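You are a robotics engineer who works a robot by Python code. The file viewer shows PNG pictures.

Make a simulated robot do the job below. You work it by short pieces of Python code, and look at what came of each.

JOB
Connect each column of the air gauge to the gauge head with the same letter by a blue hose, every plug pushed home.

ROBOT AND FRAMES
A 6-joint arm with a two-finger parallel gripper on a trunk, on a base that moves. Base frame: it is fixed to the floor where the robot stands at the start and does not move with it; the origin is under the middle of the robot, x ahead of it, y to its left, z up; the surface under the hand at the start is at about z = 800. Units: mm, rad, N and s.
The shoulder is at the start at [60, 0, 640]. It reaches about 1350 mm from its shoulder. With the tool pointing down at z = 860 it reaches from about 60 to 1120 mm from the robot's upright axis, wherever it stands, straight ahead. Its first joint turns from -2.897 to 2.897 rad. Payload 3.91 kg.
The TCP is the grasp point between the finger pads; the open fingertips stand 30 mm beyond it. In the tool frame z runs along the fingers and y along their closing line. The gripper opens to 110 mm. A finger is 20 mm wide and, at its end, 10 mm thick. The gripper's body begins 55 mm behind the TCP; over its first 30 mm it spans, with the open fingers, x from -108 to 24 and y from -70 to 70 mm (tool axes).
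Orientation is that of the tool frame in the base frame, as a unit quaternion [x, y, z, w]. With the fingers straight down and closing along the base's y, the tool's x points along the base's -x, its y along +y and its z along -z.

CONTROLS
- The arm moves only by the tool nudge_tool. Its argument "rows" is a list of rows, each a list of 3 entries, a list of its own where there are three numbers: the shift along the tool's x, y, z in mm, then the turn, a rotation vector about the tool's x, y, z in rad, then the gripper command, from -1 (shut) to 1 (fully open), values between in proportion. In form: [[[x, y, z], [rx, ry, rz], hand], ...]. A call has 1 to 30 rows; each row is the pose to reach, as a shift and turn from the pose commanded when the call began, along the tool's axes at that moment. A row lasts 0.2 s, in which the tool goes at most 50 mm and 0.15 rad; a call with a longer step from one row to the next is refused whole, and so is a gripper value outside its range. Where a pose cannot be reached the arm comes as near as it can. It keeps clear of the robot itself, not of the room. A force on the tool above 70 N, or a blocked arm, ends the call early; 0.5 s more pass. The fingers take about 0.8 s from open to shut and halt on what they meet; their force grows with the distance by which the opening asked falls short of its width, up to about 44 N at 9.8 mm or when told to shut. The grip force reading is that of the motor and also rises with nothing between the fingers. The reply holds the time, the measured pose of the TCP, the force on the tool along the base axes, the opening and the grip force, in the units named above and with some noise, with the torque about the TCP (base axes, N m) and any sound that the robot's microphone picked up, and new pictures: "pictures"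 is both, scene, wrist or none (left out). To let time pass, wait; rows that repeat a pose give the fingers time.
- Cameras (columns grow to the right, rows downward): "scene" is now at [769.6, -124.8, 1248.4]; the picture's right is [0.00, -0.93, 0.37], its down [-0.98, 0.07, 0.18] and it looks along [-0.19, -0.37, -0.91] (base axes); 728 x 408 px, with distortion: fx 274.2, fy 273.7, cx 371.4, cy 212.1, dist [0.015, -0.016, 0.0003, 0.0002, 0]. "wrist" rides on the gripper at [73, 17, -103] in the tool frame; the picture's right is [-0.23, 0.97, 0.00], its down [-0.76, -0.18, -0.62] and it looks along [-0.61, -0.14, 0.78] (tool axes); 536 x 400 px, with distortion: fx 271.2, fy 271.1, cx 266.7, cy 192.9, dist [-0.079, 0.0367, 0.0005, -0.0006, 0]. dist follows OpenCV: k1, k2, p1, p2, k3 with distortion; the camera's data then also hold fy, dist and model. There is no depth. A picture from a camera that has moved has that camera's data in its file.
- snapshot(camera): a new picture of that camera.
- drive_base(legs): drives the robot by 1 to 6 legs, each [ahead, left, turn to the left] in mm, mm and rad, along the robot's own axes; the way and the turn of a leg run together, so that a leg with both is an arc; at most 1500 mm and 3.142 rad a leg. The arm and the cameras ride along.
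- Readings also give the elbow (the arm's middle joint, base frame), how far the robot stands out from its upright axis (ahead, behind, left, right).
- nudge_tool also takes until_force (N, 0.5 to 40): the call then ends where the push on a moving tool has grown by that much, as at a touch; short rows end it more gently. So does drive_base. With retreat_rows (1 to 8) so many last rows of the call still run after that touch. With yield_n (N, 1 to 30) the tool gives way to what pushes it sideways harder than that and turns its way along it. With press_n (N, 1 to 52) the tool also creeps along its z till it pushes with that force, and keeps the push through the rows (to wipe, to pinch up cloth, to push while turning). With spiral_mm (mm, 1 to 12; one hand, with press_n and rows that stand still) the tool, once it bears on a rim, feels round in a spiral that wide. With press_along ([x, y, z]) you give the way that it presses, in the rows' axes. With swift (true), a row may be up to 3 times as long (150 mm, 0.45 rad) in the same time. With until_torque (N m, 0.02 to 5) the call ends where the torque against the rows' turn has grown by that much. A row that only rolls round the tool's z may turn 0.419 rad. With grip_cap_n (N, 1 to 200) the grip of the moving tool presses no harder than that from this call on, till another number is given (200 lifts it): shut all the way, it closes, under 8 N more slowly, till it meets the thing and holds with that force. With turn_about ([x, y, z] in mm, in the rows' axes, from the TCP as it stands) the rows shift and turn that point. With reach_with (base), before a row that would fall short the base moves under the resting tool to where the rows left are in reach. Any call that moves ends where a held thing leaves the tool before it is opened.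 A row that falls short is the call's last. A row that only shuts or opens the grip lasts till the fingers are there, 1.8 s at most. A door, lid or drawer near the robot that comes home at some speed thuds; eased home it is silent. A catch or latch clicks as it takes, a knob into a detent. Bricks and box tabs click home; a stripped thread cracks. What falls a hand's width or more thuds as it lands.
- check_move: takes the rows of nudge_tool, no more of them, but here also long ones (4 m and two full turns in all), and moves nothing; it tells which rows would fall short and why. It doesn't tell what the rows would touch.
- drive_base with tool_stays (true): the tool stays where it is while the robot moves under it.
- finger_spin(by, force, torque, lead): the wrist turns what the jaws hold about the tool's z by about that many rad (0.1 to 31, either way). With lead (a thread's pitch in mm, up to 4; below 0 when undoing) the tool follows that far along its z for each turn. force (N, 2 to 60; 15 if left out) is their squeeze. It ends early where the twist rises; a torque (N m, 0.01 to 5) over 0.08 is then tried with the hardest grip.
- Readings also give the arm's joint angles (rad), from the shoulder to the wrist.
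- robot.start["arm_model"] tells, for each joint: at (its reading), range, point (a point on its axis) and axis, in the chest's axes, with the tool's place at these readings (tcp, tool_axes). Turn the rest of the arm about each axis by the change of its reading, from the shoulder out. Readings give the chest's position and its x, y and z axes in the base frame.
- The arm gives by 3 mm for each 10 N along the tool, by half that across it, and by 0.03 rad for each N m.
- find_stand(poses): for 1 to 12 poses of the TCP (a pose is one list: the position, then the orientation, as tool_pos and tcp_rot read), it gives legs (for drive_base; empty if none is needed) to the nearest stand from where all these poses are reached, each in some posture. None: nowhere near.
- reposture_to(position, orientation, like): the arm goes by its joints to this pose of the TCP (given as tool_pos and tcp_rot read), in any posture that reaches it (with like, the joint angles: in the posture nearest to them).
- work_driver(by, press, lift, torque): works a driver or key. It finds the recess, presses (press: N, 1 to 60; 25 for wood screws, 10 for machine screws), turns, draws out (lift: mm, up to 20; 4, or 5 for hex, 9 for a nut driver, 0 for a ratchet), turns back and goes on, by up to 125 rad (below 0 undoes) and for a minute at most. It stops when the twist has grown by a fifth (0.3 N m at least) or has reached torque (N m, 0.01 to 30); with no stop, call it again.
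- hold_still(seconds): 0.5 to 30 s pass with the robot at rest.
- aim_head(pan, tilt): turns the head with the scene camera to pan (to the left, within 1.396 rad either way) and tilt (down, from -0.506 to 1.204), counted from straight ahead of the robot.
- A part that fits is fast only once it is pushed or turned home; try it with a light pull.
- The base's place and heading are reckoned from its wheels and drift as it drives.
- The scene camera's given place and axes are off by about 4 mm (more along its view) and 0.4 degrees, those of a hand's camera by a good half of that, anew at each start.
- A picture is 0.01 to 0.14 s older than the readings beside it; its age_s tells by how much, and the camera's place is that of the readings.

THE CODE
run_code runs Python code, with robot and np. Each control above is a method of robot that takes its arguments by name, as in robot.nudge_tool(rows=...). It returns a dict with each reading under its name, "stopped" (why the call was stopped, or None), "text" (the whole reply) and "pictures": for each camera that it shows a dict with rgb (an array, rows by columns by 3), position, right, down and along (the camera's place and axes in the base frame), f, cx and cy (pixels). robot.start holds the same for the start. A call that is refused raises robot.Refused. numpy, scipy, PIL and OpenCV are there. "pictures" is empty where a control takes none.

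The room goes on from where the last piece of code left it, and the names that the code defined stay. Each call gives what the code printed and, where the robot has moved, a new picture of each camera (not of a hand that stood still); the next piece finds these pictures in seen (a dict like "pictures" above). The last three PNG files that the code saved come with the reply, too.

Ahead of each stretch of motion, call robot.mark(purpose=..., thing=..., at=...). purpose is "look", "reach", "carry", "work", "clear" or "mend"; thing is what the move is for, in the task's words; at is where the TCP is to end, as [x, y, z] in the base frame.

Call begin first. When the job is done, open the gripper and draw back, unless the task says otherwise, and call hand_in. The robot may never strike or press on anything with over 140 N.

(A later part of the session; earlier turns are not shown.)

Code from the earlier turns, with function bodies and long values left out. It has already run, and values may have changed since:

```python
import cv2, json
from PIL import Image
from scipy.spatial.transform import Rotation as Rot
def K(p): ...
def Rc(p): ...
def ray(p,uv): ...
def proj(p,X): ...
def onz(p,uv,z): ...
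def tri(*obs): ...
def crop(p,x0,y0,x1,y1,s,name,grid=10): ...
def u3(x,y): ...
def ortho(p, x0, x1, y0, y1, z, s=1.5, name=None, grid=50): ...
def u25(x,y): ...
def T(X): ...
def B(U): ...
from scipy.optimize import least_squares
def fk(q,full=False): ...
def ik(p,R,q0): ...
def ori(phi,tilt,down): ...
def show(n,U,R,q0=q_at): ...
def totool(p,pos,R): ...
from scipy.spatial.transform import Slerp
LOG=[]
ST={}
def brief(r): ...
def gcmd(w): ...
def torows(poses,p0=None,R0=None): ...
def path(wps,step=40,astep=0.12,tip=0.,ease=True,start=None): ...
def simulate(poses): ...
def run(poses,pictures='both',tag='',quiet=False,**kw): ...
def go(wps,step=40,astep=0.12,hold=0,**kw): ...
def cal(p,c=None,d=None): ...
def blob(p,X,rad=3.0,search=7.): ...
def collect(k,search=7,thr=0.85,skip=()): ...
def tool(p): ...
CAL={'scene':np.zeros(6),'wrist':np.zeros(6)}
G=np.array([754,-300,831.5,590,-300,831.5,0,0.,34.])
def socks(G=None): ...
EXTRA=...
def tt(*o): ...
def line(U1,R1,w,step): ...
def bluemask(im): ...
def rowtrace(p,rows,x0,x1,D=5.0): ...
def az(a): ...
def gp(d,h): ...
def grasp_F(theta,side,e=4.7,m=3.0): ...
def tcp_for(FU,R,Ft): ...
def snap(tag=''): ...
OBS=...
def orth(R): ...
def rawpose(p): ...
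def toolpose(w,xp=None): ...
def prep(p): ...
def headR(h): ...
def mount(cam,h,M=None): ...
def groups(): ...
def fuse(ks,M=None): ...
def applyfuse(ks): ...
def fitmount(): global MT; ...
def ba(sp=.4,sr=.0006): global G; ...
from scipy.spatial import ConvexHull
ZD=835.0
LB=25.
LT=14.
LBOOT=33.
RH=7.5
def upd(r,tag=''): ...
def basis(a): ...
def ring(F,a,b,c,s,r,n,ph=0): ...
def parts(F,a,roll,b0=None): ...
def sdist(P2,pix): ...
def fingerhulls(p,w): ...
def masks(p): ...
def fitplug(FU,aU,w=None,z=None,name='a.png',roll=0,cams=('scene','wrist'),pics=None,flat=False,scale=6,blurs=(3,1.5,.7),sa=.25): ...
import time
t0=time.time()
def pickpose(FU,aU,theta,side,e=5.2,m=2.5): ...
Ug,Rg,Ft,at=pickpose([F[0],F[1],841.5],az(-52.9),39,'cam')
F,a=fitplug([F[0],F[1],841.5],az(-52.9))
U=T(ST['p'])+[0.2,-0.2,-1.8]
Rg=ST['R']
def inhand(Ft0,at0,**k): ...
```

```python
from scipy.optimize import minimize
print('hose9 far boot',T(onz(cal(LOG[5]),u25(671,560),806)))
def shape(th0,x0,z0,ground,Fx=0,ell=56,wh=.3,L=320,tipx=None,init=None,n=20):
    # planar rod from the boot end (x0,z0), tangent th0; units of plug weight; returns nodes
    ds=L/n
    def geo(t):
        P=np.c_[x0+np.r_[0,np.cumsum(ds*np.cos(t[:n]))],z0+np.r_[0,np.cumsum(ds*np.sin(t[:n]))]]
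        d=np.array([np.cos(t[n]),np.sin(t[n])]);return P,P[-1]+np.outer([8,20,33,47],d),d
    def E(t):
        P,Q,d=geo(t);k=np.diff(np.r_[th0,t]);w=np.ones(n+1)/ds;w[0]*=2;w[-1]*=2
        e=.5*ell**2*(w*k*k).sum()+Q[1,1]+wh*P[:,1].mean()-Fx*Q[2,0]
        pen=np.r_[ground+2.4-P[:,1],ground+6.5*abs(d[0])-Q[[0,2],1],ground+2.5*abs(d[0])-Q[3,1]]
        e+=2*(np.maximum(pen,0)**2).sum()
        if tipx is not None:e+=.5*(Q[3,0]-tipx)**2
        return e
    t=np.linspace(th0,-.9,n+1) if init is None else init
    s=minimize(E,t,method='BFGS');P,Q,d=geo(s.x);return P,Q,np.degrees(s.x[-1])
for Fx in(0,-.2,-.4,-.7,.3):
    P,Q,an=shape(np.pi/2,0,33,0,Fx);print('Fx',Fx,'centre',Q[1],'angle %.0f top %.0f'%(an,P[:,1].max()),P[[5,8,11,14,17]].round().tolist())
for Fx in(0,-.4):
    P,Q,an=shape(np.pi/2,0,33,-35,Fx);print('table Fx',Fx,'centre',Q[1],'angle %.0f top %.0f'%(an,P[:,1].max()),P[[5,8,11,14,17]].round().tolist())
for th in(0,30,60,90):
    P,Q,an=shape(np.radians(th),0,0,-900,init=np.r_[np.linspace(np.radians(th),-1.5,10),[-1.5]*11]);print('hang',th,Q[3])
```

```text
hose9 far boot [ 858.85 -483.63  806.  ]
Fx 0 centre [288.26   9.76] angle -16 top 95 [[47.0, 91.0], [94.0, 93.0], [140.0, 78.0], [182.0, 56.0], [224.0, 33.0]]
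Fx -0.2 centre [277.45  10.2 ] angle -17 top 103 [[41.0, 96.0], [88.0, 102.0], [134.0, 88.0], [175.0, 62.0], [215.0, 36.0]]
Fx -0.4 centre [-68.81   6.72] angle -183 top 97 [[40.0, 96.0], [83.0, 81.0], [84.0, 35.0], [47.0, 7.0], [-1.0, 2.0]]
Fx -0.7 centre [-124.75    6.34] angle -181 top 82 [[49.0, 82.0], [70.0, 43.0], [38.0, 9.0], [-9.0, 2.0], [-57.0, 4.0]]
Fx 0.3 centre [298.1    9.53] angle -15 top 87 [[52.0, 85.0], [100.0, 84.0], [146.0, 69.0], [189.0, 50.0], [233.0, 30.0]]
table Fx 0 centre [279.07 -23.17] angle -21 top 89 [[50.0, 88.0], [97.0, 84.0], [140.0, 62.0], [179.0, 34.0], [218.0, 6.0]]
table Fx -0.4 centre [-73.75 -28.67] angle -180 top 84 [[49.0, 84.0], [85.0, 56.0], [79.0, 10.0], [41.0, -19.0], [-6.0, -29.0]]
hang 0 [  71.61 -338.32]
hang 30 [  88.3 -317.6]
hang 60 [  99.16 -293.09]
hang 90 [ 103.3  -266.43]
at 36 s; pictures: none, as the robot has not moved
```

```python
def boxpts(lo,hi,n=3): return np.stack(np.meshgrid(*[np.linspace(l,h,n) for l,h in zip(lo,hi)]),-1).reshape(-1,3)
def handpts(w):
    H=headR([0,.524]);c,Rw=mount('wrist',None)
    hd=np.array([-83.7,0,-129.5])+boxpts([-50,-34,-10],[5,34,67],4)@H.T
    cm=c+boxpts([-22,-18,-30],[22,18,3])@Rw.T
    sph=np.array([[np.cos(a)*np.cos(e),np.sin(a)*np.cos(e),np.sin(e)] for a in np.arange(0,6.28,.52) for e in(-1,-.5,0,.5,1)])*68+[0,0,-205]
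    fg=np.vstack([boxpts([-10,s*w/2,10],[10,s*(w/2+10),30],2) for s in(1,-1)]+[boxpts([-10,s*w/2,-55],[10,s*(w/2+19),10],3) for s in(1,-1)])
    return dict(head=hd,cam=cm,rail=np.r_[boxpts([-24,-56,-85],[24,56,-55],5),boxpts([-40,-56,-150],[40,56,-85],3)],wrist=sph,finger=fg)
ZT=799.5
WORLD=dict(bench=([470,-526,760],[960,700,ZT]),deck=([704,-459,790],[835,-137,ZD]),block=([497,-460,790],[607,-138,ZD]),posts=([511,-445,790],[529,-153,854]),
  tower=([833,-459,790],[945,-137,1070]),wallR=([0,-700,0],[1200,-545,2000]),wallB=([965,-700,0],[1200,900,2000]),comb=([647,-337,790],[676,-92,813]),
  bars=([508,150,790],[765,270,812]),tray=([770,160,790],[905,400,850]))
def clear(poses,extra={}):
    best={};Wd=dict(WORLD,**extra)
    for n,(p,R,w) in enumerate(poses):
        for k,P in handpts(max(w,13)).items():
            U=T(p+P@R.T)
            for b,(lo,hi) in Wd.items():
                d=np.maximum(np.array(lo)-U,U-np.array(hi));dist=(np.linalg.norm(np.maximum(d,0),axis=1)+np.minimum(d.max(1),0)).min()
                if k not in best or dist<best[k][0]:best[k]=(dist,b,n)
    print('clear',{k:'%.0f %s@%d'%v for k,v in best.items()});return best
def insR(ah,phi):
    """tool orientation that points the held plug straight down, the tool leaning to azimuth phi"""
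    th=np.degrees(np.arctan2(ah[0],ah[2]));R=ori(phi,abs(th),'head' if th<0 else 'cam')
    v=R@ah;ax=np.cross(v,[0,0,-1.]);return Rot.from_rotvec(ax).as_matrix()@R
def fpath(wps,Fh,step=40,astep=.12,w=0):
    """path for the held plug's front face; wps: (bench pos of the face, R)"""
    ps=path([(U,R,w) for U,R in wps],step,astep,start=(ST['p']+ST['R']@Fh,ST['R'],w))
    return [(p-R@Fh,R,w_) for p,R,w_ in ps]
SK=lambda i:T(socks()[i])
ah=np.array([-np.sin(np.radians(39.3)),0,np.cos(np.radians(39.3))]);Fh=np.array([-4.1,0,37.7])
Ri=insR(ah,92);R0_=ST['R'];Fn=T(ST['p']+R0_@Fh)
def roll(R,a): return R@Rot.from_rotvec([0,0,a]).as_matrix()
def blend(Ra,Rb,s,turn=None):
    """swing the tool axis and roll about it; turn: sign of the roll"""
    ax=np.cross(Ra[:,2],Rb[:,2]);an=np.arctan2(np.linalg.norm(ax),Ra[:,2]@Rb[:,2]);ax=ax/(np.linalg.norm(ax)+1e-12)*an
    rl=Rot.from_matrix((Rot.from_rotvec(ax).as_matrix()@Ra).T@Rb).as_rotvec()[2]
    if turn and np.sign(rl)!=turn: rl+=turn*2*np.pi
    return roll(Rot.from_rotvec(ax*s).as_matrix()@Ra,rl*s)
wps=[(Fn+[-8,8,30],R0_),([735,-420,905],blend(R0_,Ri,.25,-1)),([722,-418,915],blend(R0_,Ri,.5,-1)),([732,-428,900],blend(R0_,Ri,.78,-1)),(SK(8)+[0,0,26],Ri)]
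ps=fpath(wps,Fh);simulate(ps);clear(ps[2:]);print(SK(8))
```

```text
rows 26 min margin 0.72 max joint step 0.17 end q [ 0.58  0.29  0.    1.62 -0.73  1.03 -1.68]
clear {'head': '15 tower@14', 'cam': '64 deck@0', 'rail': '28 tower@23', 'wrist': '20 tower@23', 'finger': '28 deck@23'}
[ 750.1  -434.65  835.07]
at 36 s; pictures: none, as the robot has not moved
```

```python
Ri=insR(ah,95)
wps=[(Fn+[-8,8,30],R0_),([730,-420,903],blend(R0_,Ri,.25,-1)),([714,-420,910],blend(R0_,Ri,.5,-1)),([722,-428,897],blend(R0_,Ri,.76,-1)),(SK(8)+[0,0,24],Ri)]
ps=fpath(wps,Fh,astep=.13);clear(ps[2:])
robot.mark(purpose="carry",thing="plug of the blue hose for column J",at=list(ps[-1][0]))
r=run(ps,tag='preins')
Fh2,ah2=inhand(Fh,ah)
def seesock(i,search=5):
    out=[]
    for c in('scene','wrist'):
        p=cal(ST[c])
        for j in range(max(i//9*9,i-3),min(i//9*9+9,i+4)):
            b=blob(p,socks()[j],search=search)
            if b and b[1]>.8: out.append((c,j,T(b[2]-socks()[j])[:2],round(float(b[1]),2)))
    for o in out:print(*o)
    return out
seesock(8);
```

```text
clear {'head': '28 tower@12', 'cam': '64 deck@0', 'rail': '30 tower@22', 'wrist': '28 tower@22', 'finger': '26 deck@22'}
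t 41.4 U [ 748.94 -413.66  892.3 ] F [0.42 0.48 0.1 ] Tq [0.01 0.   0.02] w 13.4 gf 44.0 stop None q [0.583, 0.272, 0.0, 1.649, -0.726, 0.981, -1.726] out [742.0, 305.0, 305.0, 562.0]
   > joints allow a turn about the tool's z of: [4.712, -1.222]
plug F [ 751.6  -434.99  859.04] az 4.5 el -88.5 roll 59 cost 84 | tool F [-4.44 -0.53 39.2 ] theta -39.1 side -1.3
scene 7 [ 1.81 -1.64] 0.92
scene 8 [ 1.93 -2.27] 0.9
at 41 s; pictures: scene, wrist, a.png
```

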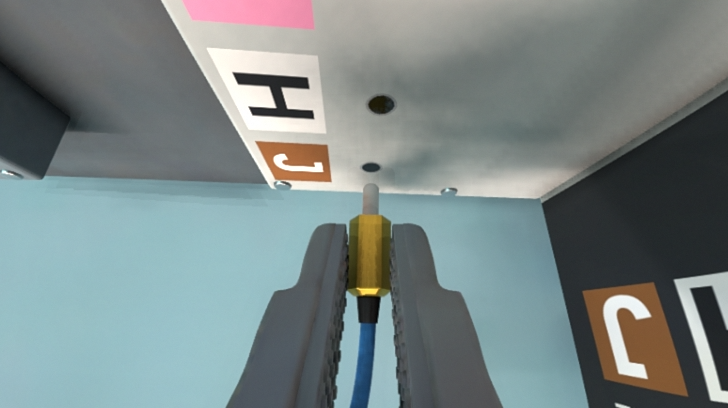

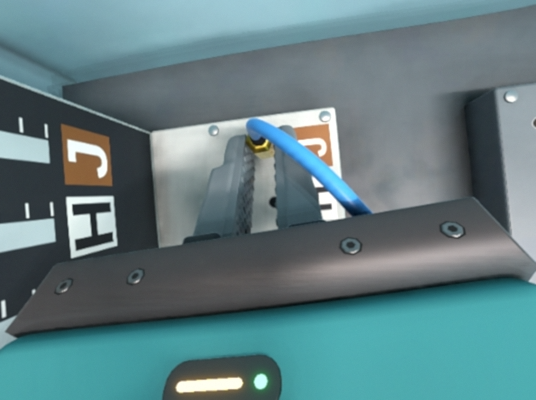

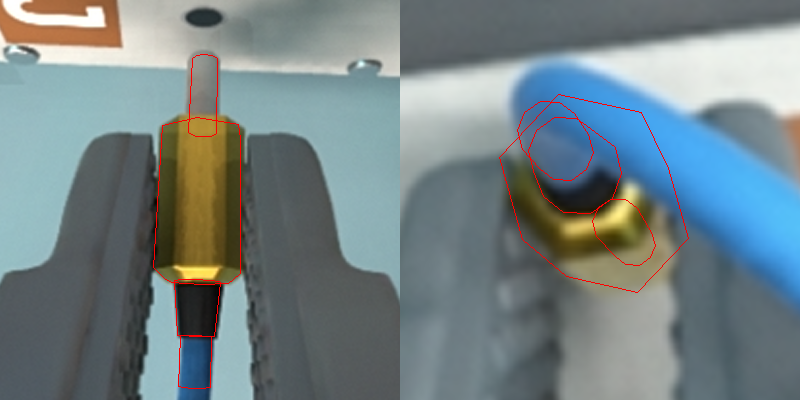

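```python
Sg=cal(ST['scene']);Wg=cal(ST['wrist'])
a=crop(Sg,265,85,465,205,4,None,10);b=crop(Wg,200,100,340,220,4,None,10)
Image.fromarray(np.hstack([a,b])).save('a.png')
print(tt((Sg,[282.3,186]),(Wg,[325.3,116.5])),tt((Sg,[449,192]),(Wg,[213.3,131.3])),tt((Sg,[381,104.3]),(Wg,[273.8,202.3])))
print(proj(Wg,socks()[7]),proj(Sg,socks()[7:9]),T(ST['p']+ST['R']@(Fh+ah*14)),T(ST['p']+ST['R']@(Fh2+ah2*14)))
```

```text
(array([ 713.66, -453.91,  836.57]), np.float64(1.1)) (array([ 789.23, -453.27,  836.71]), np.float64(0.7)) (array([ 751.82, -401.29,  836.  ]), np.float64(0.2))
[276.56 202.91] [[374.73  99.64]
 [366.42 164.05]] [ 751.05 -434.31  846.42] [ 751.97 -434.96  845.05]
at 41 s; pictures: a.png
```

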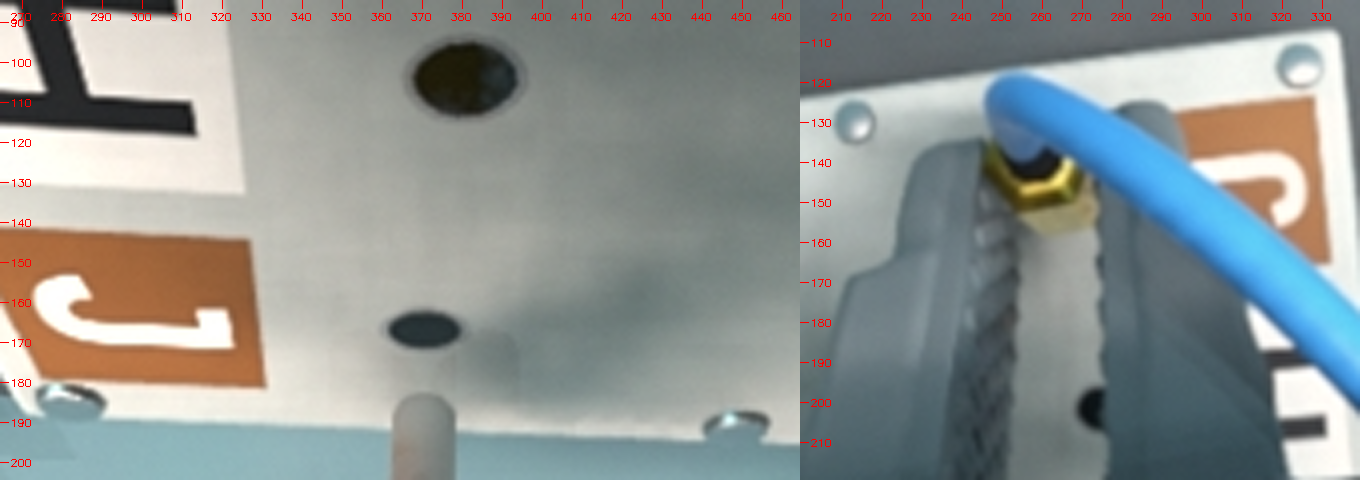

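```python
robot.mark(purpose="work",thing="plug into column J",at=list(ST['p']+[0,0,-24]))
U=T(ST['p'])+[0.3,-0.6,-7];Rk=ST['R']
r=run([(B(U),Rk,0),(B(U),Rk,0)],pictures=None,quiet=True)
def press(n=25,sp=3,rows=5,tag='in'):
    d=ST['R'].T@[0,0,-1.]
    r=upd(robot.nudge_tool(rows=[[[0,0,0],[0,0,0],-1]]*rows,press_n=n,spiral_mm=sp,press_along=list(map(float,d)),pictures='both'),tag);brief(r);return r
r=press()
print('face',T(ST['p']+ST['R']@Fh))
crop(ST['scene'],290,150,450,340,4,'a.png',10);
```

```text
t 47.1 U [ 748.55 -412.61  864.3 ] F [-0.21  0.06  1.1 ] Tq [ 0.02  0.03 -0.04] w 13.4 gf 44.0 stop stopped in row 5: it sank and bears again, or is held from two sides; the commanded pose is now the measured one q [0.56, 0.283, 0.0, 1.716, -0.904, 0.939, -1.567] out [739.0, 305.0, 305.0, 563.0]
   > mean force: [0.07, 0.14, 9.98]
   > joints allow a turn about the tool's z of: [4.538, -1.396]
   > the tool went since the first touch: [0.7, 1.3, -12.6]
   > heard: snap
   > stopped in row 5: it sank and bears again, or is held from two sides; the commanded pose is now the measured one
face [ 751.23 -437.46  836.29]
at 47 s; pictures: scene, wrist, a.png
```

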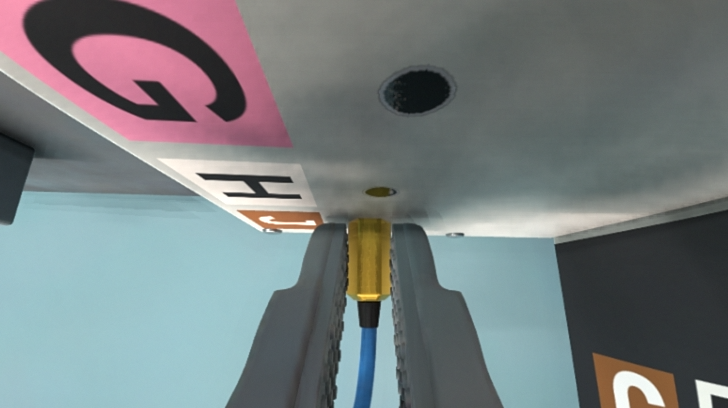

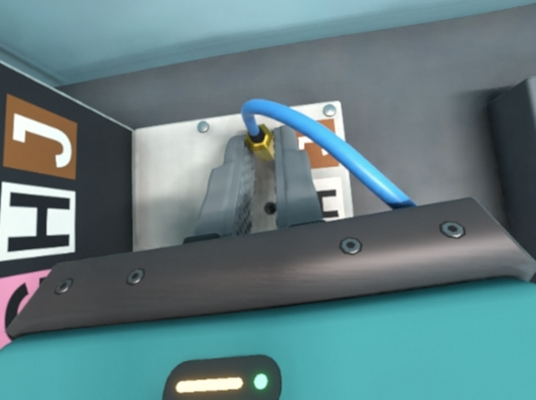

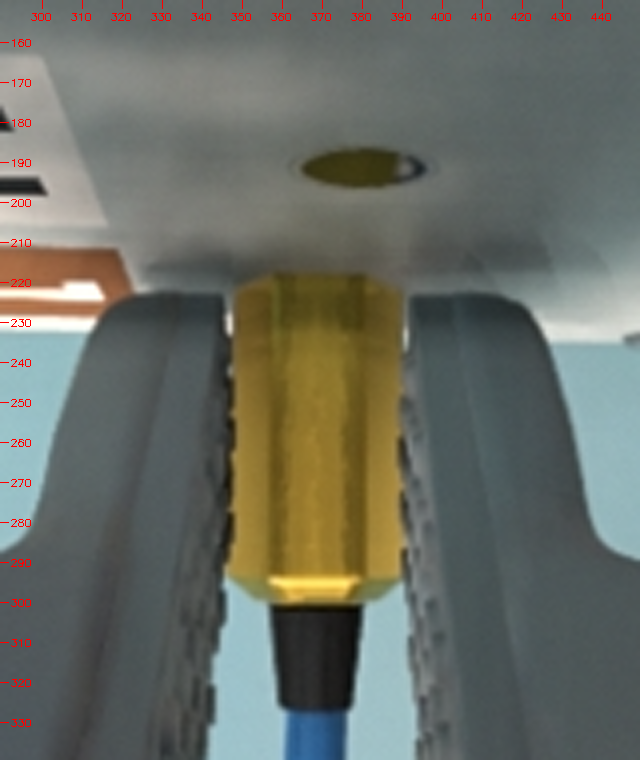

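```python
def lean(R=None):
    R=ST['R'] if R is None else R;z=-T(R[:,2]);return np.round([np.degrees(np.arctan2(z[1],z[0])),np.degrees(np.arccos(z[2]))],1)
print(lean(Rk),lean(),np.degrees(T(Rot.from_matrix(ST['R']@Rk.T).as_rotvec())))
clear([(ST['p'],ST['R'],13)])
F,a=fitplug([751.5,-435.5,835.5],[0,0,-1],roll=np.radians(5))
print(r['text'][-400:])
```

```text
[95.3 39.1] [95.  45.6] [-6.44 -0.28  0.04]
clear {'head': '-4 deck@0', 'cam': '80 tower@0', 'rail': '30 tower@0', 'wrist': '29 tower@0', 'finger': '2 deck@0'}
plug F [ 751.02 -435.49  835.83] az 114.8 el -89.2 roll 5 cost 185 | tool F [-5.81  0.04 36.61] theta -46.3 side 0.2
since the first touch: [0.7, 1.3, -12.6]
robot x, y, heading: [-1.5, -0.6, -0.001]
stands out: [739.0, 305.0, 305.0, 563.0]
chest position: [62.0, -0.9, 639.2]
chest axes: [[1.0, -0.0002, -0.0036], [0.0002, 1.0, 0.0018], [0.0036, -0.0018, 1.0]]
head pan, tilt: [0.002, 0.524]
heard: snap
stopped in row 5: it sank and bears again, or is held from two sides; the commanded pose is now the measured one
at 47 s; pictures: a.png
```

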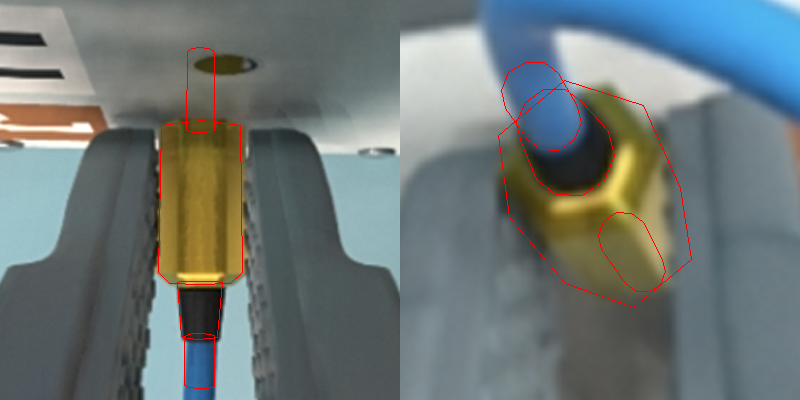

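```python
def tug(d=1.5):
    p,R=ST['p'].copy(),ST['R'].copy()
    r=upd(robot.nudge_tool(rows=torows([(p+[0,0,d],R,0)]*4)));f=T(r['mean force']) if 'mean force' in r else T(r['wrist_force'])
    ST['p'],ST['R']=p+[0,0,d],R   # commanded pose
    print('pull',f,'read',T(r['tool_pos'])-T(p));return p,R,f
robot.mark(purpose="work",thing="light pull on the plug in column J",at=list(ST['p']+[0,0,1.5]))
p_,R_,f=tug()
```

```text
pull [-0.65  1.68 -3.21] read [-0.64  0.67 -1.21]
at 48 s; pictures: scene, wrist
```

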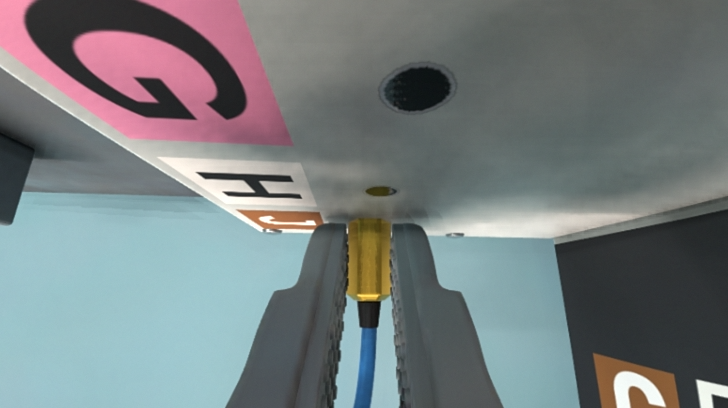

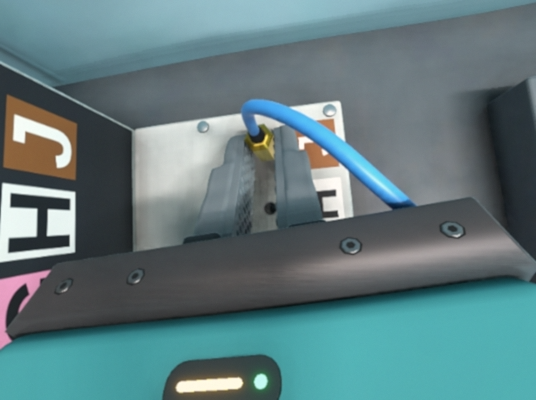

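```python
def release(w=21):
    p,R=ST['p'].copy(),ST['R'].copy()
    return [(p-[0,0,1.],R,w)]*2,(p-[0,0,1.],R,w)
U=T(ST['p']);R1=ST['R'].copy();back=-T(R1[:,2])
Fg=np.array([569,-192,842.]);Ug,Rg,Ft,at=pickpose(Fg,az(127)*np.cos(.25)-[0,0,np.sin(.25)],55,'head');print(Ug,lean(Rg))
Upre=Ug+[0,0,75]
rel,st=release()
ps=path([(U+back*45+[0,0,8],R1,24),(U+back*70+[-25,15,70],blend(R1,Rg,.15,1),28),([640,-280,1010],blend(R1,Rg,.55,1),30),(Upre+[8,-10,25],blend(R1,Rg,.9,1),30),(Upre,Rg,30)],start=st,astep=.135)
simulate(ps);clear(ps[2:])
robot.mark(purpose="clear",thing="plug in column J",at=list(ps[4][0]))
run(rel+ps[:5],pictures=None,quiet=True);ST['p'],ST['R']=ps[4][0],ps[4][1]
robot.mark(purpose="reach",thing="free plug of hose J",at=list(B(Upre)))
r=run(ps[5:],tag='pre2')
```

```text
[ 581.53 -208.63  873.23] [-53.   20.7]
rows 24 min margin 0.36 max joint step 0.12 end q [0.63 0.07 0.   1.74 0.16 1.65 0.46]
clear {'head': '25 tower@6', 'cam': '89 tower@0', 'rail': '36 tower@0', 'wrist': '33 tower@0', 'finger': '58 tower@0'}
t 55.5 U [ 580.35 -209.07  945.1 ] F [-0.33 -0.46 -0.1 ] Tq [-0.    0.01  0.03] w 30.3 gf 0.0 stop None q [0.628, 0.063, 0.0, 1.754, 0.162, 1.646, 0.452] out [630.0, 305.0, 305.0, 441.0]
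   > joints allow a turn about the tool's z of: [2.443, -3.316]
at 56 s; pictures: scene, wrist
```

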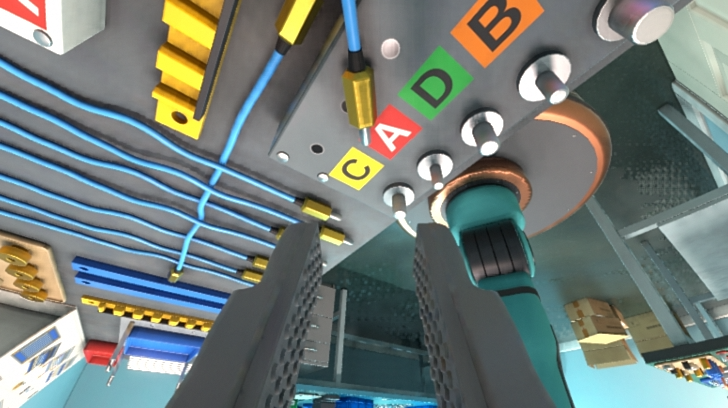

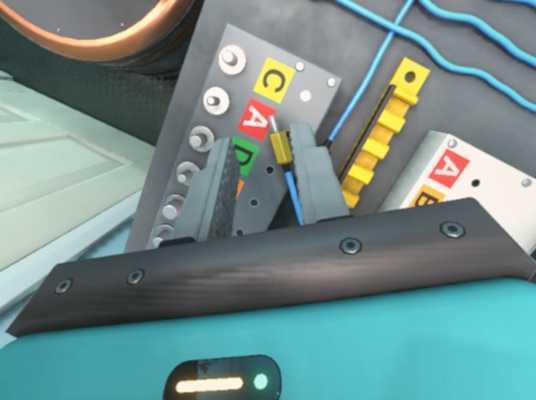

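```python
def seed(sf,wf,sb,wb):
    Sg=cal(ST['scene']);Wg=cal(ST['wrist']);F,e=tt((Sg,sf),(Wg,wf));Bo,e2=tt((Sg,sb),(Wg,wb));a=F-Bo;print('seed',F,Bo,e,e2,np.linalg.norm(a));return F,a/np.linalg.norm(a)
F,a=seed([362,123],[278,133],[355,50],[289,172])
F,a=fitplug(F,a)
seesock(11);
```

```text
seed [ 577.54 -198.21  844.74] [ 599.46 -223.59  843.64] 0.9 1.8 33.54638635244307
plug F [ 577.52 -198.28  843.41] az 130.2 el 5.1 roll 16 cost 146 | tool F [-27.43   4.52  99.7 ] theta 74.4 side -3.2
scene 9 [-0.03  0.35] 0.94
wrist 11 [-0.57  0.42] 0.93
wrist 12 [-0.66  0.44] 0.93
at 56 s; pictures: a.png
```

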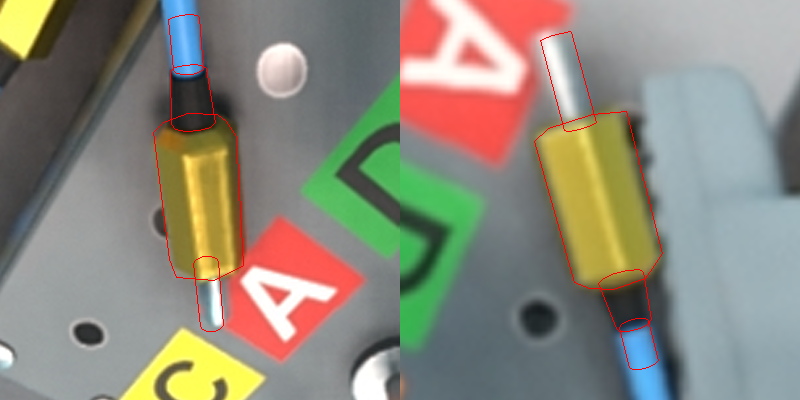

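```python
def axis(azi,el): return az(azi)*np.cos(np.radians(el))+np.array([0,0,np.sin(np.radians(el))])
def lowz(U,R): return min((U+T(R@[x,0,30]))[2] for x in(-10,10))
Ug,Rg,Ft,at=pickpose(F,axis(130.2,3),57,'head',e=6.6);print(Ug,lean(Rg),lowz(Ug,Rg))
ps=path([(Ug+[0,0,22],Rg,28),(Ug,Rg,28)],step=25);clear(ps)
robot.mark(purpose="reach",thing="free plug of hose J",at=list(B(Ug)))
r=run(ps,tag='at2');print(T(ST['p']),lowz(T(ST['p']),ST['R']),Ft)
F,a=fitplug(F,a,roll=.28)
```

```text
[ 595.88 -220.    865.96] [-49.8  36. ] 835.8084818213282
clear {'head': '21 deck@5', 'cam': '147 posts@5', 'rail': '61 block@5', 'wrist': '92 tower@3', 'finger': '1 block@5'}
t 57.2 U [ 596.7  -220.25  866.4 ] F [-0.51  0.01 -0.3 ] Tq [-0.01  0.03  0.03] w 28.4 gf 0.0 stop None q [0.654, 0.211, 0.0, 1.766, 0.229, 1.744, 0.356] out [676.0, 305.0, 305.0, 495.0]
   > joints allow a turn about the tool's z of: [2.618, -3.316]
[ 597.03 -219.65  866.44] 836.2658771272755 [ 9.76  0.   34.96]
plug F [ 576.96 -197.96  836.89] az 131.9 el -10.2 roll 28 cost 221 | tool F [ 6.62 -1.42 41.24] theta 44.0 side -1.7
at 57 s; pictures: scene, wrist, a.png
```

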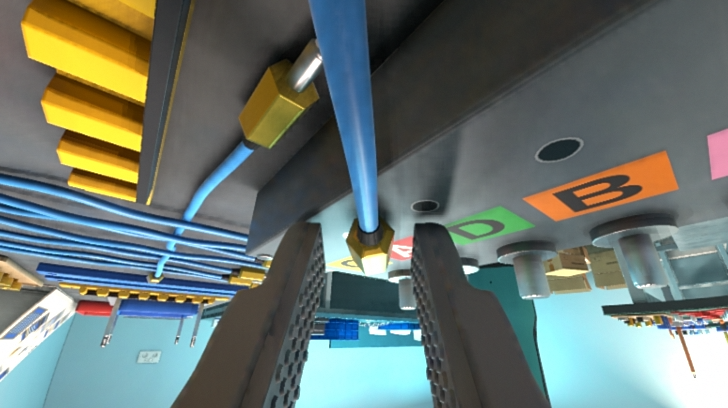

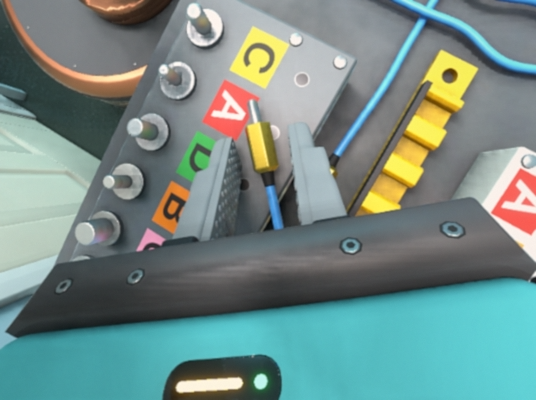

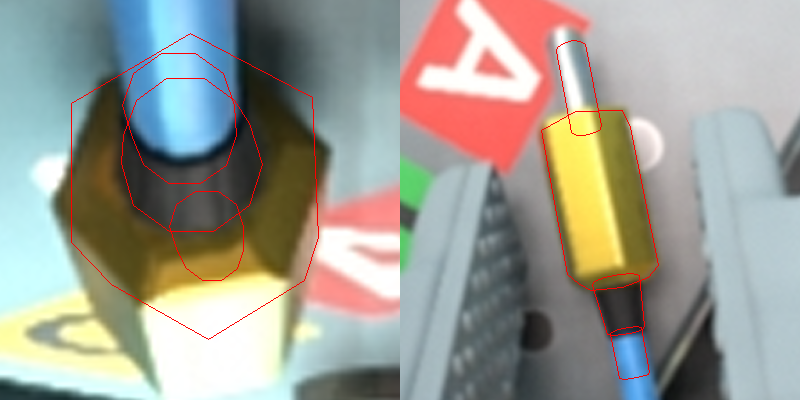

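```python
def overlay(FU,aU,roll=0,name='a.png'):
    F=B(FU);a=B(aU);ims=[]
    for p in(cal(ST['scene']),cal(ST['wrist'])):
        P=parts(F,a,roll);c=proj(p,F-a*12);hw=max(35,int(np.abs(proj(p,np.vstack(list(P.values())))-c).max()+6));sc=400/(2*hw)
        M=np.array([[sc,0,200-sc*c[0]],[0,sc,200-sc*c[1]]]);im=cv2.warpAffine(p['rgb'],M,(400,400),flags=cv2.INTER_CUBIC)
        for k,v in P.items():
            q=proj(p,v)*sc+M[:,2];cv2.polylines(im,[np.round(q[ConvexHull(q).vertices]).astype('i4')],True,(255,0,0),1)
        ims.append(im)
    Image.fromarray(np.hstack(ims)).save(name)
overlay([577.5,-198.3,843.4],axis(130.2,3),.2)
Sg=cal(ST['scene']);Wg=cal(ST['wrist']);print(tt((Sg,[368.5,224]),(Wg,[269,185])),tt((Sg,[386,273]),(Wg,[249.5,122.5])),tt((Sg,[363,274.5]),(Wg,[261,121])))
```

```text
(array([ 598.88, -222.57,  841.7 ]), np.float64(0.5)) (array([ 573.1 , -199.44,  847.51]), np.float64(3.3)) (array([ 579.26, -195.24,  848.46]), np.float64(0.2))
at 57 s; pictures: a.png
```

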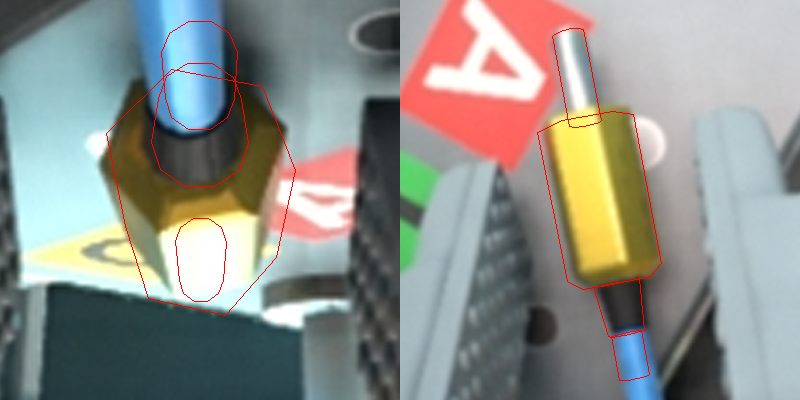

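```python
def grab(U,R,w0=28,tag='closed',pre=2):
    return run([(B(U),R,w0)]*pre+[(B(U),R,0)]*5,tag=tag)
r=grab(T(ST['p'])+az(130)*1.3,ST['R'],pre=1)
Fh=(B([577,-197.3,842.2])-ST['p'])@ST['R'];ah=B(axis(130.2,0))@ST['R'];print(Fh,ah,np.degrees(np.arctan2(ah[0],ah[2])))
Fh[1]=0;ah[1]=0;ah/=np.linalg.norm(ah)
overlay(T(ST['p']+ST['R']@Fh),T(ST['R']@ah))
Ri=insR(ah,180);R0_=ST['R'];Fn=T(ST['p']+R0_@Fh)
def slerp(Ra,Rb,s): return Slerp([0,1],Rot.from_matrix(np.array([Ra,Rb])))(s).as_matrix()
S=SK(9+6)
wps=[(Fn+[0,-3,30],slerp(R0_,Ri,.08)),([575,-270,895],slerp(R0_,Ri,.5)),(S+[-3,10,50],slerp(R0_,Ri,.92)),(S+[0,0,26],Ri)]
ps=fpath(wps,Fh);simulate(ps);clear(ps[1:]);print([lean(R).tolist() for _,R,_ in ps[::3]])
```

```text
t 58.6 U [ 597.6  -219.59  865.6 ] F [ 0.11 -1.2  -0.2 ] Tq [ 0.    0.   -0.01] w 11.7 gf 44.2 stop None q [0.654, 0.209, 0.0, 1.768, 0.229, 1.745, 0.356] out [676.0, 305.0, 305.0, 494.0]
   > mean force: [-0.2, 0.0, 0.01]
   > joints allow a turn about the tool's z of: [2.618, -3.316]
[ 8.46 -0.4  37.02] [ 0.81 -0.    0.59] 54.12749310044845
rows 17 min margin 0.27 max joint step 0.24 end q [ 1.01 -0.07  0.    2.15  1.18  0.72 -1.65]
clear {'head': '59 deck@0', 'cam': '71 block@15', 'rail': '49 posts@15', 'wrist': '110 wallR@15', 'finger': '29 block@15'}
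[[-50.3, 34.5], [-60.0, 19.7], [-119.2, 10.1], [-171.8, 21.0], [179.8, 37.3], [179.8, 52.7]]
at 59 s; pictures: scene, wrist, a.png
```

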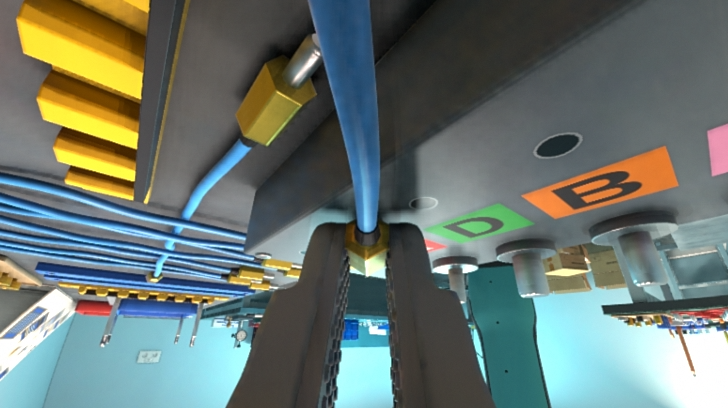

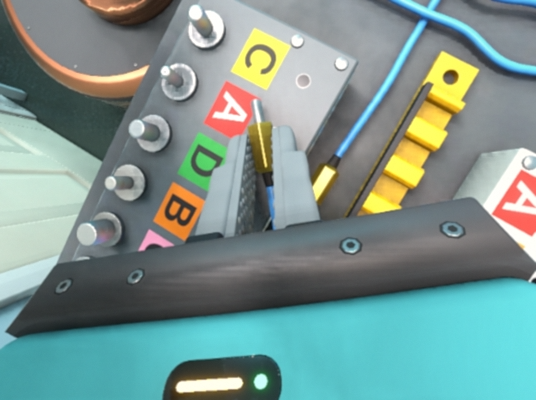

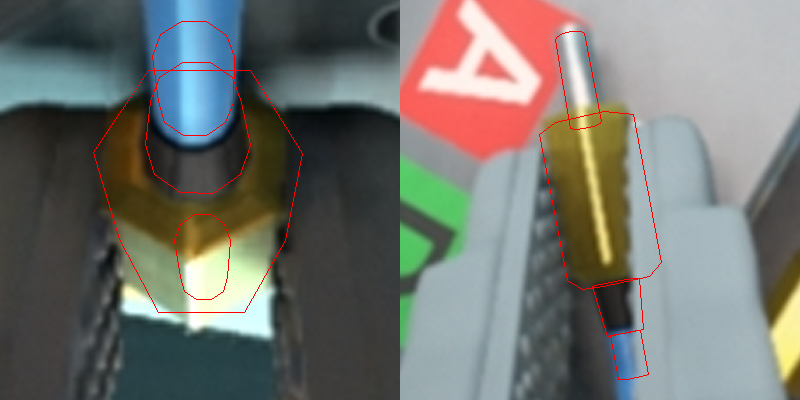

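```python
Fh=Fh+ah*0.5+np.array([0.5,0,-0.7])
wps=[(Fn+[0,-3,30],slerp(R0_,Ri,.08)),([575,-270,895],slerp(R0_,Ri,.5)),(S+[-3,10,52],slerp(R0_,Ri,.92)),(S+[0,0,30],Ri)]
ps=fpath(wps,Fh,astep=.11)
robot.mark(purpose="carry",thing="free plug of hose J to gauge head J",at=list(ps[-1][0]))
r=run(ps,tag='preins2')
Fh2,ah2=inhand(Fh,ah,roll=0.5)
seesock(15);
```

```text
t 62.8 U [ 560.56 -367.65  893.5 ] F [-0.01  1.22  0.  ] Tq [-0.01 -0.02  0.01] w 11.7 gf 44.0 stop None q [1.014, -0.08, 0.0, 2.143, 1.161, 0.716, -1.632] out [522.0, 305.0, 305.0, 507.0]
   > joints allow a turn about the tool's z of: [4.538, -1.396]
plug F [ 587.71 -368.51  864.71] az -9.0 el -82.9 roll 44 cost 79 | tool F [ 7.81 -0.72 38.81] theta 46.9 side -0.9
scene 12 [-0.96 -2.18] 0.91
scene 13 [-0.92 -1.78] 0.9
scene 16 [-0.91 -0.54] 0.88
scene 17 [-0.89 -0.2 ] 0.86
wrist 12 [ 0.16 -0.88] 0.96
wrist 13 [ 0.39 -0.8 ] 0.96
wrist 14 [ 0.22 -0.83] 0.92
wrist 15 [-0.09 -0.54] 0.92
wrist 16 [ 0.12 -0.33] 0.88
wrist 17 [-0.24  0.09] 0.94
at 63 s; pictures: scene, wrist, a.png
```

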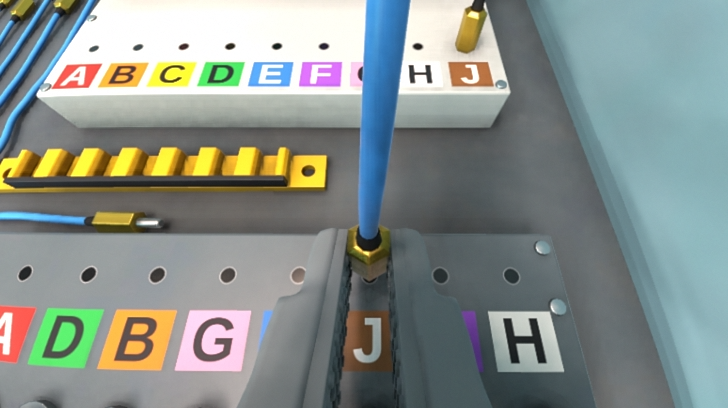

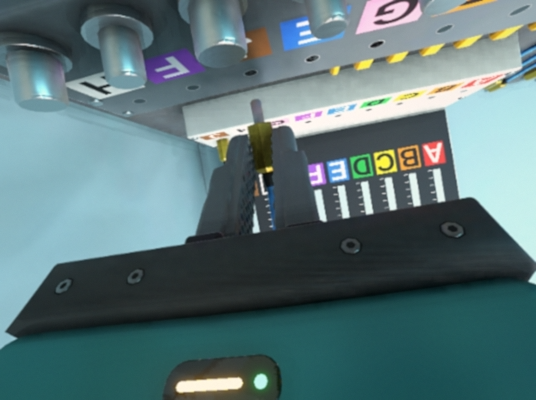

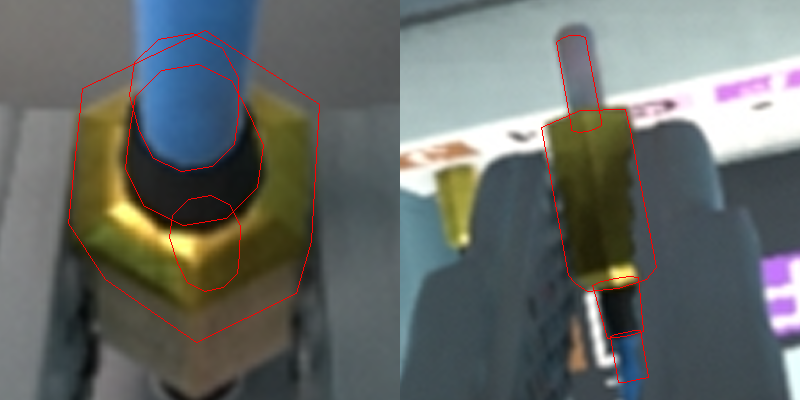

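```python
for g in groups():
    sc=[LOG[k] for k in g if LOG[k]['cam']=='scene'];wr=[LOG[k] for k in g if LOG[k]['cam']=='wrist']
    if not sc or not wr: continue
    s_,w_=sc[-1],wr[-1];c,Rm=mount('wrist',None);tR=orth(Rc(w_['raw0']))@Rm.T;tp=w_['raw0']['position']-tR@c
    al=s_['raw0']['along']@tR
    print(s_['tag'],s_['head'],'tilt %.4f pan %.4f'%(np.arcsin(al[0]),np.arctan2(al[1],al[2])),(s_['raw0']['position']-tp)@tR,'gravity x %.2f'%(-tR[2,0]))
ims=[]
for tg in('pre','closed','preins','pre2','preins2'):
    p=[p for p in LOG if p['cam']=='scene' and p['tag']==tg][0];x=300 if tg in('pre','pre2') else 318
    ims.append(crop(p,x,210,x+40,290,5,None,10))
Image.fromarray(np.hstack(ims)).save('a.png')
```

```text
start [-0.382, 0.192] tilt 0.1918 pan -0.3818 [-91.74 -34.95 -42.55] gravity x -0.00
gap1 [0.002, 0.45] tilt 0.4509 pan 0.0007 [-68.19   0.72 -35.99] gravity x 0.00
gap2 [0.002, 0.45] tilt 0.4518 pan 0.0012 [-68.58   1.16 -35.66] gravity x -0.00
lift9 [0.002, 0.45] tilt 0.4505 pan 0.0005 [-67.85  -0.04 -36.19] gravity x 0.00
hang9 [0.002, 0.45] tilt 0.4502 pan -0.0004 [-68.17  -0.03 -37.25] gravity x -0.00
lay9 [0.002, 0.45] tilt 0.4512 pan 0.0015 [-68.21   0.21 -37.69] gravity x 0.01
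pre [0.002, 0.524] tilt 0.5229 pan 0.0000 [-60.68   0.42 -38.52] gravity x 0.74
at [0.002, 0.524] tilt 0.5254 pan 0.0001 [-60.99   0.31 -37.31] gravity x 0.78
closed [0.002, 0.524] tilt 0.5230 pan 0.0011 [-61.08   1.33 -38.32] gravity x 0.78
preins [0.002, 0.524] tilt 0.5243 pan 0.0002 [-62.88   2.64 -37.51] gravity x -0.63
in [0.002, 0.524] tilt 0.5240 pan 0.0006 [-63.66   1.52 -38.25] gravity x -0.71
pre2 [0.002, 0.524] tilt 0.5244 pan 0.0006 [-62.16   0.46 -37.77] gravity x -0.35
at2 [0.002, 0.524] tilt 0.5235 pan 0.0000 [-61.75  -0.03 -38.36] gravity x -0.59
closed [0.002, 0.524] tilt 0.5241 pan -0.0007 [-63.89   0.57 -38.41] gravity x -0.59
preins2 [0.002, 0.524] tilt 0.5235 pan 0.0008 [-61.26   1.11 -39.09] gravity x 0.81
at 63 s; pictures: a.png
```

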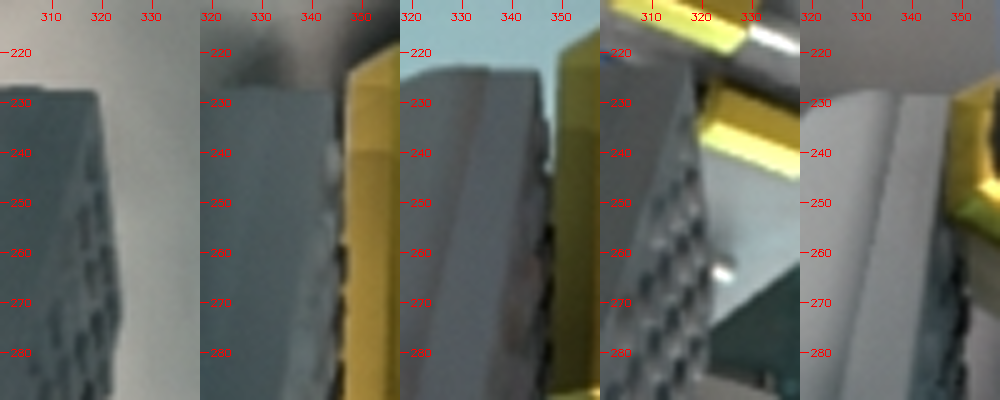

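```python
KS=np.array([1.1,0.0])
def cal(p,c=None,d=None,ks=None):
    prep(p);c=CAL[p['cam']] if c is None else c;ks=KS if ks is None else ks
    R=orth(Rc(p['raw']));o=dict(p);pos=p['raw']['position']+R@c[:3];R=R@Rot.from_rotvec(c[3:]).as_matrix()
    if p['cam']=='scene':
        g=-p['tR'][2];pos=pos-p['tR']@np.array([ks[0]*g[0],ks[0]*g[1],ks[1]*(g[2]-1)])
    if d is not None:
        Rd=Rot.from_rotvec(d[3:]).as_matrix();pos=p['tp']+Rd@(pos-p['tp'])+d[:3];R=Rd@R
    o['position']=pos;o['right'],o['down'],o['along']=R.T
    return o
idx=lambda tg,c,n=0:[k for k,p in enumerate(LOG) if p['cam']==c and p['tag']==tg][n]
for tg,uv,w in(('pre',[318.8,227.7],29.7),('preins',[345,223.6],13.4),('pre2',[318,224],30.3),('preins2',[347.3,228.5],11.7)):
    EXTRA.append((idx(tg,'scene',-1),np.array([-9.5,w/2+.4,30.2]),np.array(uv),np.array([1.5,.5])))
done={k for k,_,_ in OBS}
for k in range(17,len(LOG)):
    if LOG[k]['tag'] in('closed','in'): continue
    o=collect(k,search=4,thr=0.88);OBS+=o;print(k,LOG[k]['cam'],LOG[k]['tag'],[i for _,i,_ in o])
def ba(sp=.8,sr=.001):
    global G,KS
    gs=[g for g in groups() if any(k in g for k,_,_ in OBS)];gi={k:n for n,g in enumerate(gs) for k in g}
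    ks=sorted({k for k,_,_ in OBS});by={k:([i for kk,i,_ in OBS if kk==k],np.array([uv for kk,_,uv in OBS if kk==k])) for k in ks}
    def f(x):
        S=socks(x[:9]);c={'scene':x[9:15],'wrist':x[15:21]};D=x[23:].reshape(-1,6);res=[(D/np.r_[[sp]*3,[sr]*3]).ravel()]
        for k in ks:
            p=cal(LOG[k],c[LOG[k]['cam']],D[gi[k]],x[21:23]);res.append(((proj(p,S[by[k][0]])-by[k][1])/0.35).ravel())
        for k,Xt,uv,sg_ in EXTRA:
            p=cal(LOG[k],c[LOG[k]['cam']],None,x[21:23]);res.append((proj(p,LOG[k]['tp']+LOG[k]['tR']@Xt)-uv)/sg_)
        res+=[c['scene']/np.r_[4,4,5,[.006]*3],c['wrist']/np.r_[2,2,3,[.004]*3],(x[21:23]-[1.1,1.5])/1.5]
        return np.concatenate(res)
    s=least_squares(f,np.r_[G,CAL['scene'],CAL['wrist'],KS,np.zeros(6*len(gs))],loss='soft_l1',x_scale='jac',max_nfev=15)
    G=s.x[:9];CAL['scene']=s.x[9:15];CAL['wrist']=s.x[15:21];KS=s.x[21:23]
    print('rms',np.sqrt(np.mean(s.fun**2)),'G',G[:6],np.degrees(G[6:8]),G[8],'KS',KS)
    for c in CAL:print(c,CAL[c][:3],np.degrees(CAL[c][3:]))
    for g,d in zip(gs,s.x[23:].reshape(-1,6)):print(LOG[g[0]]['tag'],T(d[:3]),end='; ')
    print();return s
s=ba()
St,Wt=tool(ST['scene']),tool(ST['wrist'])
print('boot',tri((St,[369.5,229.5]),(Wt,[269,185])),'front vertex',tri((St,[369,280.5]),(Wt,[255.3,123.5])),'rear vertex',tri((St,[369,263]),(Wt,[263.5,166.5])))
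a=crop(ST['scene'],335,205,405,295,7,None,5);b=crop(ST['wrist'],225,60,305,200,4.5,None,5)
Image.fromarray(np.hstack([a,b])).save('a.png')
```

```text
17 scene at []
18 wrist at [6]
21 scene preins [7, 8]
22 wrist preins []
25 scene pre2 [9]
26 wrist pre2 [0, 11, 12]
27 scene at2 []
28 wrist at2 []
31 scene preins2 [0, 1, 2, 3, 4, 5, 7, 10, 11, 12, 13]
32 wrist preins2 [11, 12, 13, 14, 15, 16, 17]
rms 0.6243214492154695 G [ 750.11 -298.95  835.01  585.2  -299.    834.96] [ 0.02 -0.03] 33.95903300180474 KS [ 1.76 -0.01]
scene [ 1.88  6.74 -3.58] [ 0.17 -0.28 -0.08]
wrist [ 1.07 -0.44  3.29] [ 0.03  0.03 -0.01]
start [-0.1  -0.25 -0.17]; left [-0.37  0.15 -0.15]; gap1 [0.2  0.4  0.01]; lift9 [ 0.06  0.09 -0.02]; hang9 [-0.34 -0.37  0.53]; lay9 [ 0.18 -0.09  0.76]; pre [-0.56 -0.02 -0.15]; at [-0.77 -0.14 -0.02]; preins [-1.63  1.14 -1.6 ]; pre2 [ 0.3  -0.46 -0.18]; preins2 [-0.3   0.58  0.12]; 
boot (array([-17.23,  -0.61,  17.83]), [array([0.1, 0. ]), array([ 0., -0.])]) front vertex (array([13.79, -0.45, 30.57]), [array([0.9, 0.1]), array([ 0.6, -0.1])]) rear vertex (array([-5.1 , -0.6 , 18.19]), [array([0.7, 0.1]), array([ 0.4, -0.1])])
at 63 s; pictures: a.png
```

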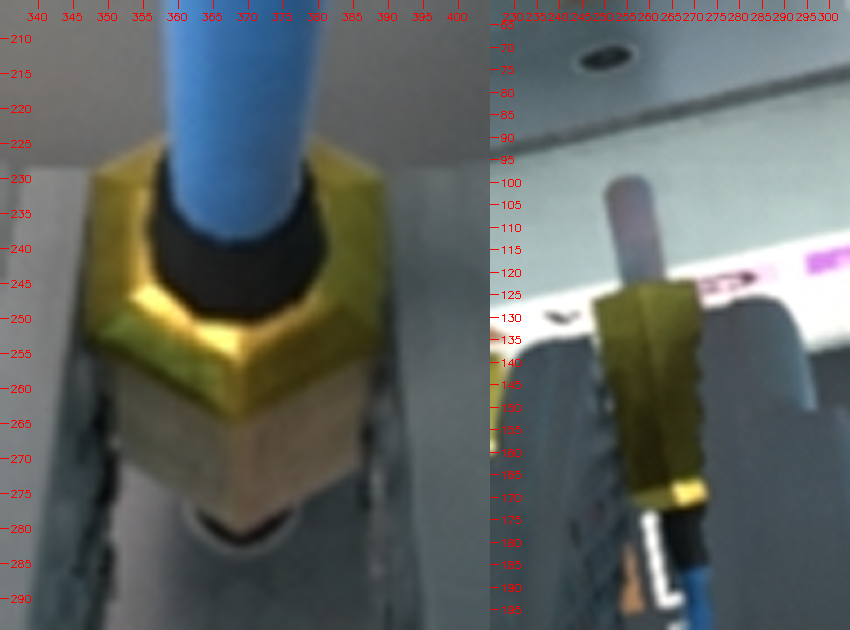

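```python
def localsock(i,thr=.85,rng_=4):
    ob=[]
    for c in('scene','wrist'):
        p=cal(ST[c])
        for j in range(max(i//9*9,i-rng_),min(i//9*9+9,i+rng_+1)):
            if j in FILLED: continue
            b=blob(p,socks()[j],search=5)
            if b and b[1]>thr: ob.append((p,j,b[0]))
    f=lambda d:np.concatenate([(proj(p,socks()[j]+B(d))-uv)/(.5+.25*abs(j-i)) for p,j,uv in ob]+[d/np.array([1.5,1.5,1.0])])
    s=least_squares(f,np.zeros(3),loss='soft_l1');print('socket',i,'offset',s.x,[p['cam'][0]+str(j) for p,j,_ in ob],'cost %.1f'%s.cost)
    return SK(i)+s.x
FILLED={8}
def ahat(th): return np.array([np.sin(np.radians(th)),0,np.cos(np.radians(th))])
Fh=np.array([9.7,-0.4,36.7]);ah=ahat(55.5)
S=localsock(15);Ri=insR(ah,180)
print('tip now',T(ST['p']+ST['R']@(Fh+14*ah)),'socket',S)
def face(S,h,R,Fh): return (B(S+[0,0,h])-R@Fh,R,0)
robot.mark(purpose="work",thing="plug into gauge head J",at=list(face(S,0,Ri,Fh)[0]))
ps=[face(S,h,Ri,Fh) for h in(25,21,18,16,14,12,10,8,6)]
r=run(ps,until_force=7,tag='half');print('face',T(ST['p']+ST['R']@Fh)-S,lean())
```

```text
socket 15 offset [ 0.37 -0.61 -0.13] ['s11', 's12', 's13', 's16', 's17', 'w11', 'w12', 'w13', 'w14', 'w15', 'w16', 'w17'] cost 1.1
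tip now [ 584.5  -368.23  850.43] socket [ 585.53 -367.53  834.83]
t 64.9 U [ 559.98 -366.64  872.2 ] F [-1.65 -1.6   4.1 ] Tq [-0.09  0.01 -0.06] w 11.7 gf 43.4 stop None q [1.021, -0.061, 0.0, 2.182, 1.267, 0.709, -1.756] out [522.0, 305.0, 305.0, 506.0]
   > joints allow a turn about the tool's z of: [4.712, -1.222]
face [-0.31  0.26  7.28] [-180.    55.7]
at 65 s; pictures: scene, wrist
```

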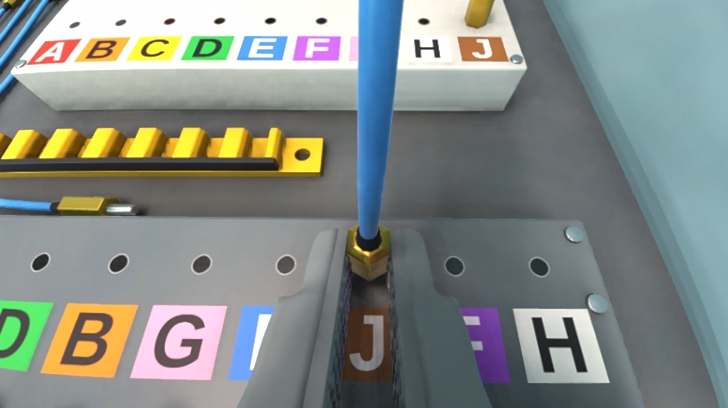

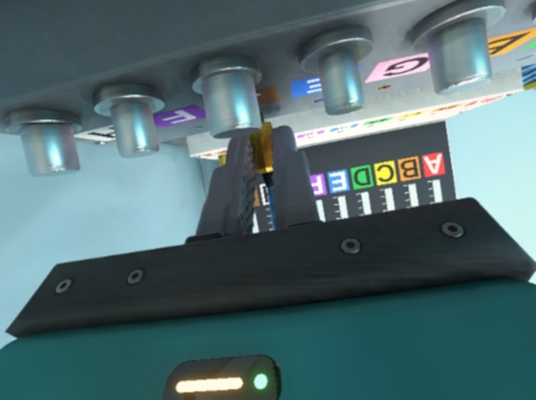

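```python
ST['p'],ST['R']=ps[-1][0],ps[-1][1]
r=run([face(S,h,Ri,Fh) for h in(3.5,1,-1.5,-4,-5.5,-5.5)],until_force=24,tag='in');print('face',T(ST['p']+ST['R']@Fh)-S,lean())
```

```text
t 66.3 U [ 560.11 -367.43  862.3 ] F [-2.03 -1.77 18.  ] Tq [-0.03 -0.24 -0.03] w 11.7 gf 44.4 stop None q [1.023, -0.054, 0.0, 2.194, 1.304, 0.705, -1.798] out [522.0, 305.0, 305.0, 506.0]
   > joints allow a turn about the tool's z of: [4.712, -1.222]
   > heard: snap
face [-0.32 -0.2  -0.36] [179.9  56.3]
at 66 s; pictures: scene, wrist
```

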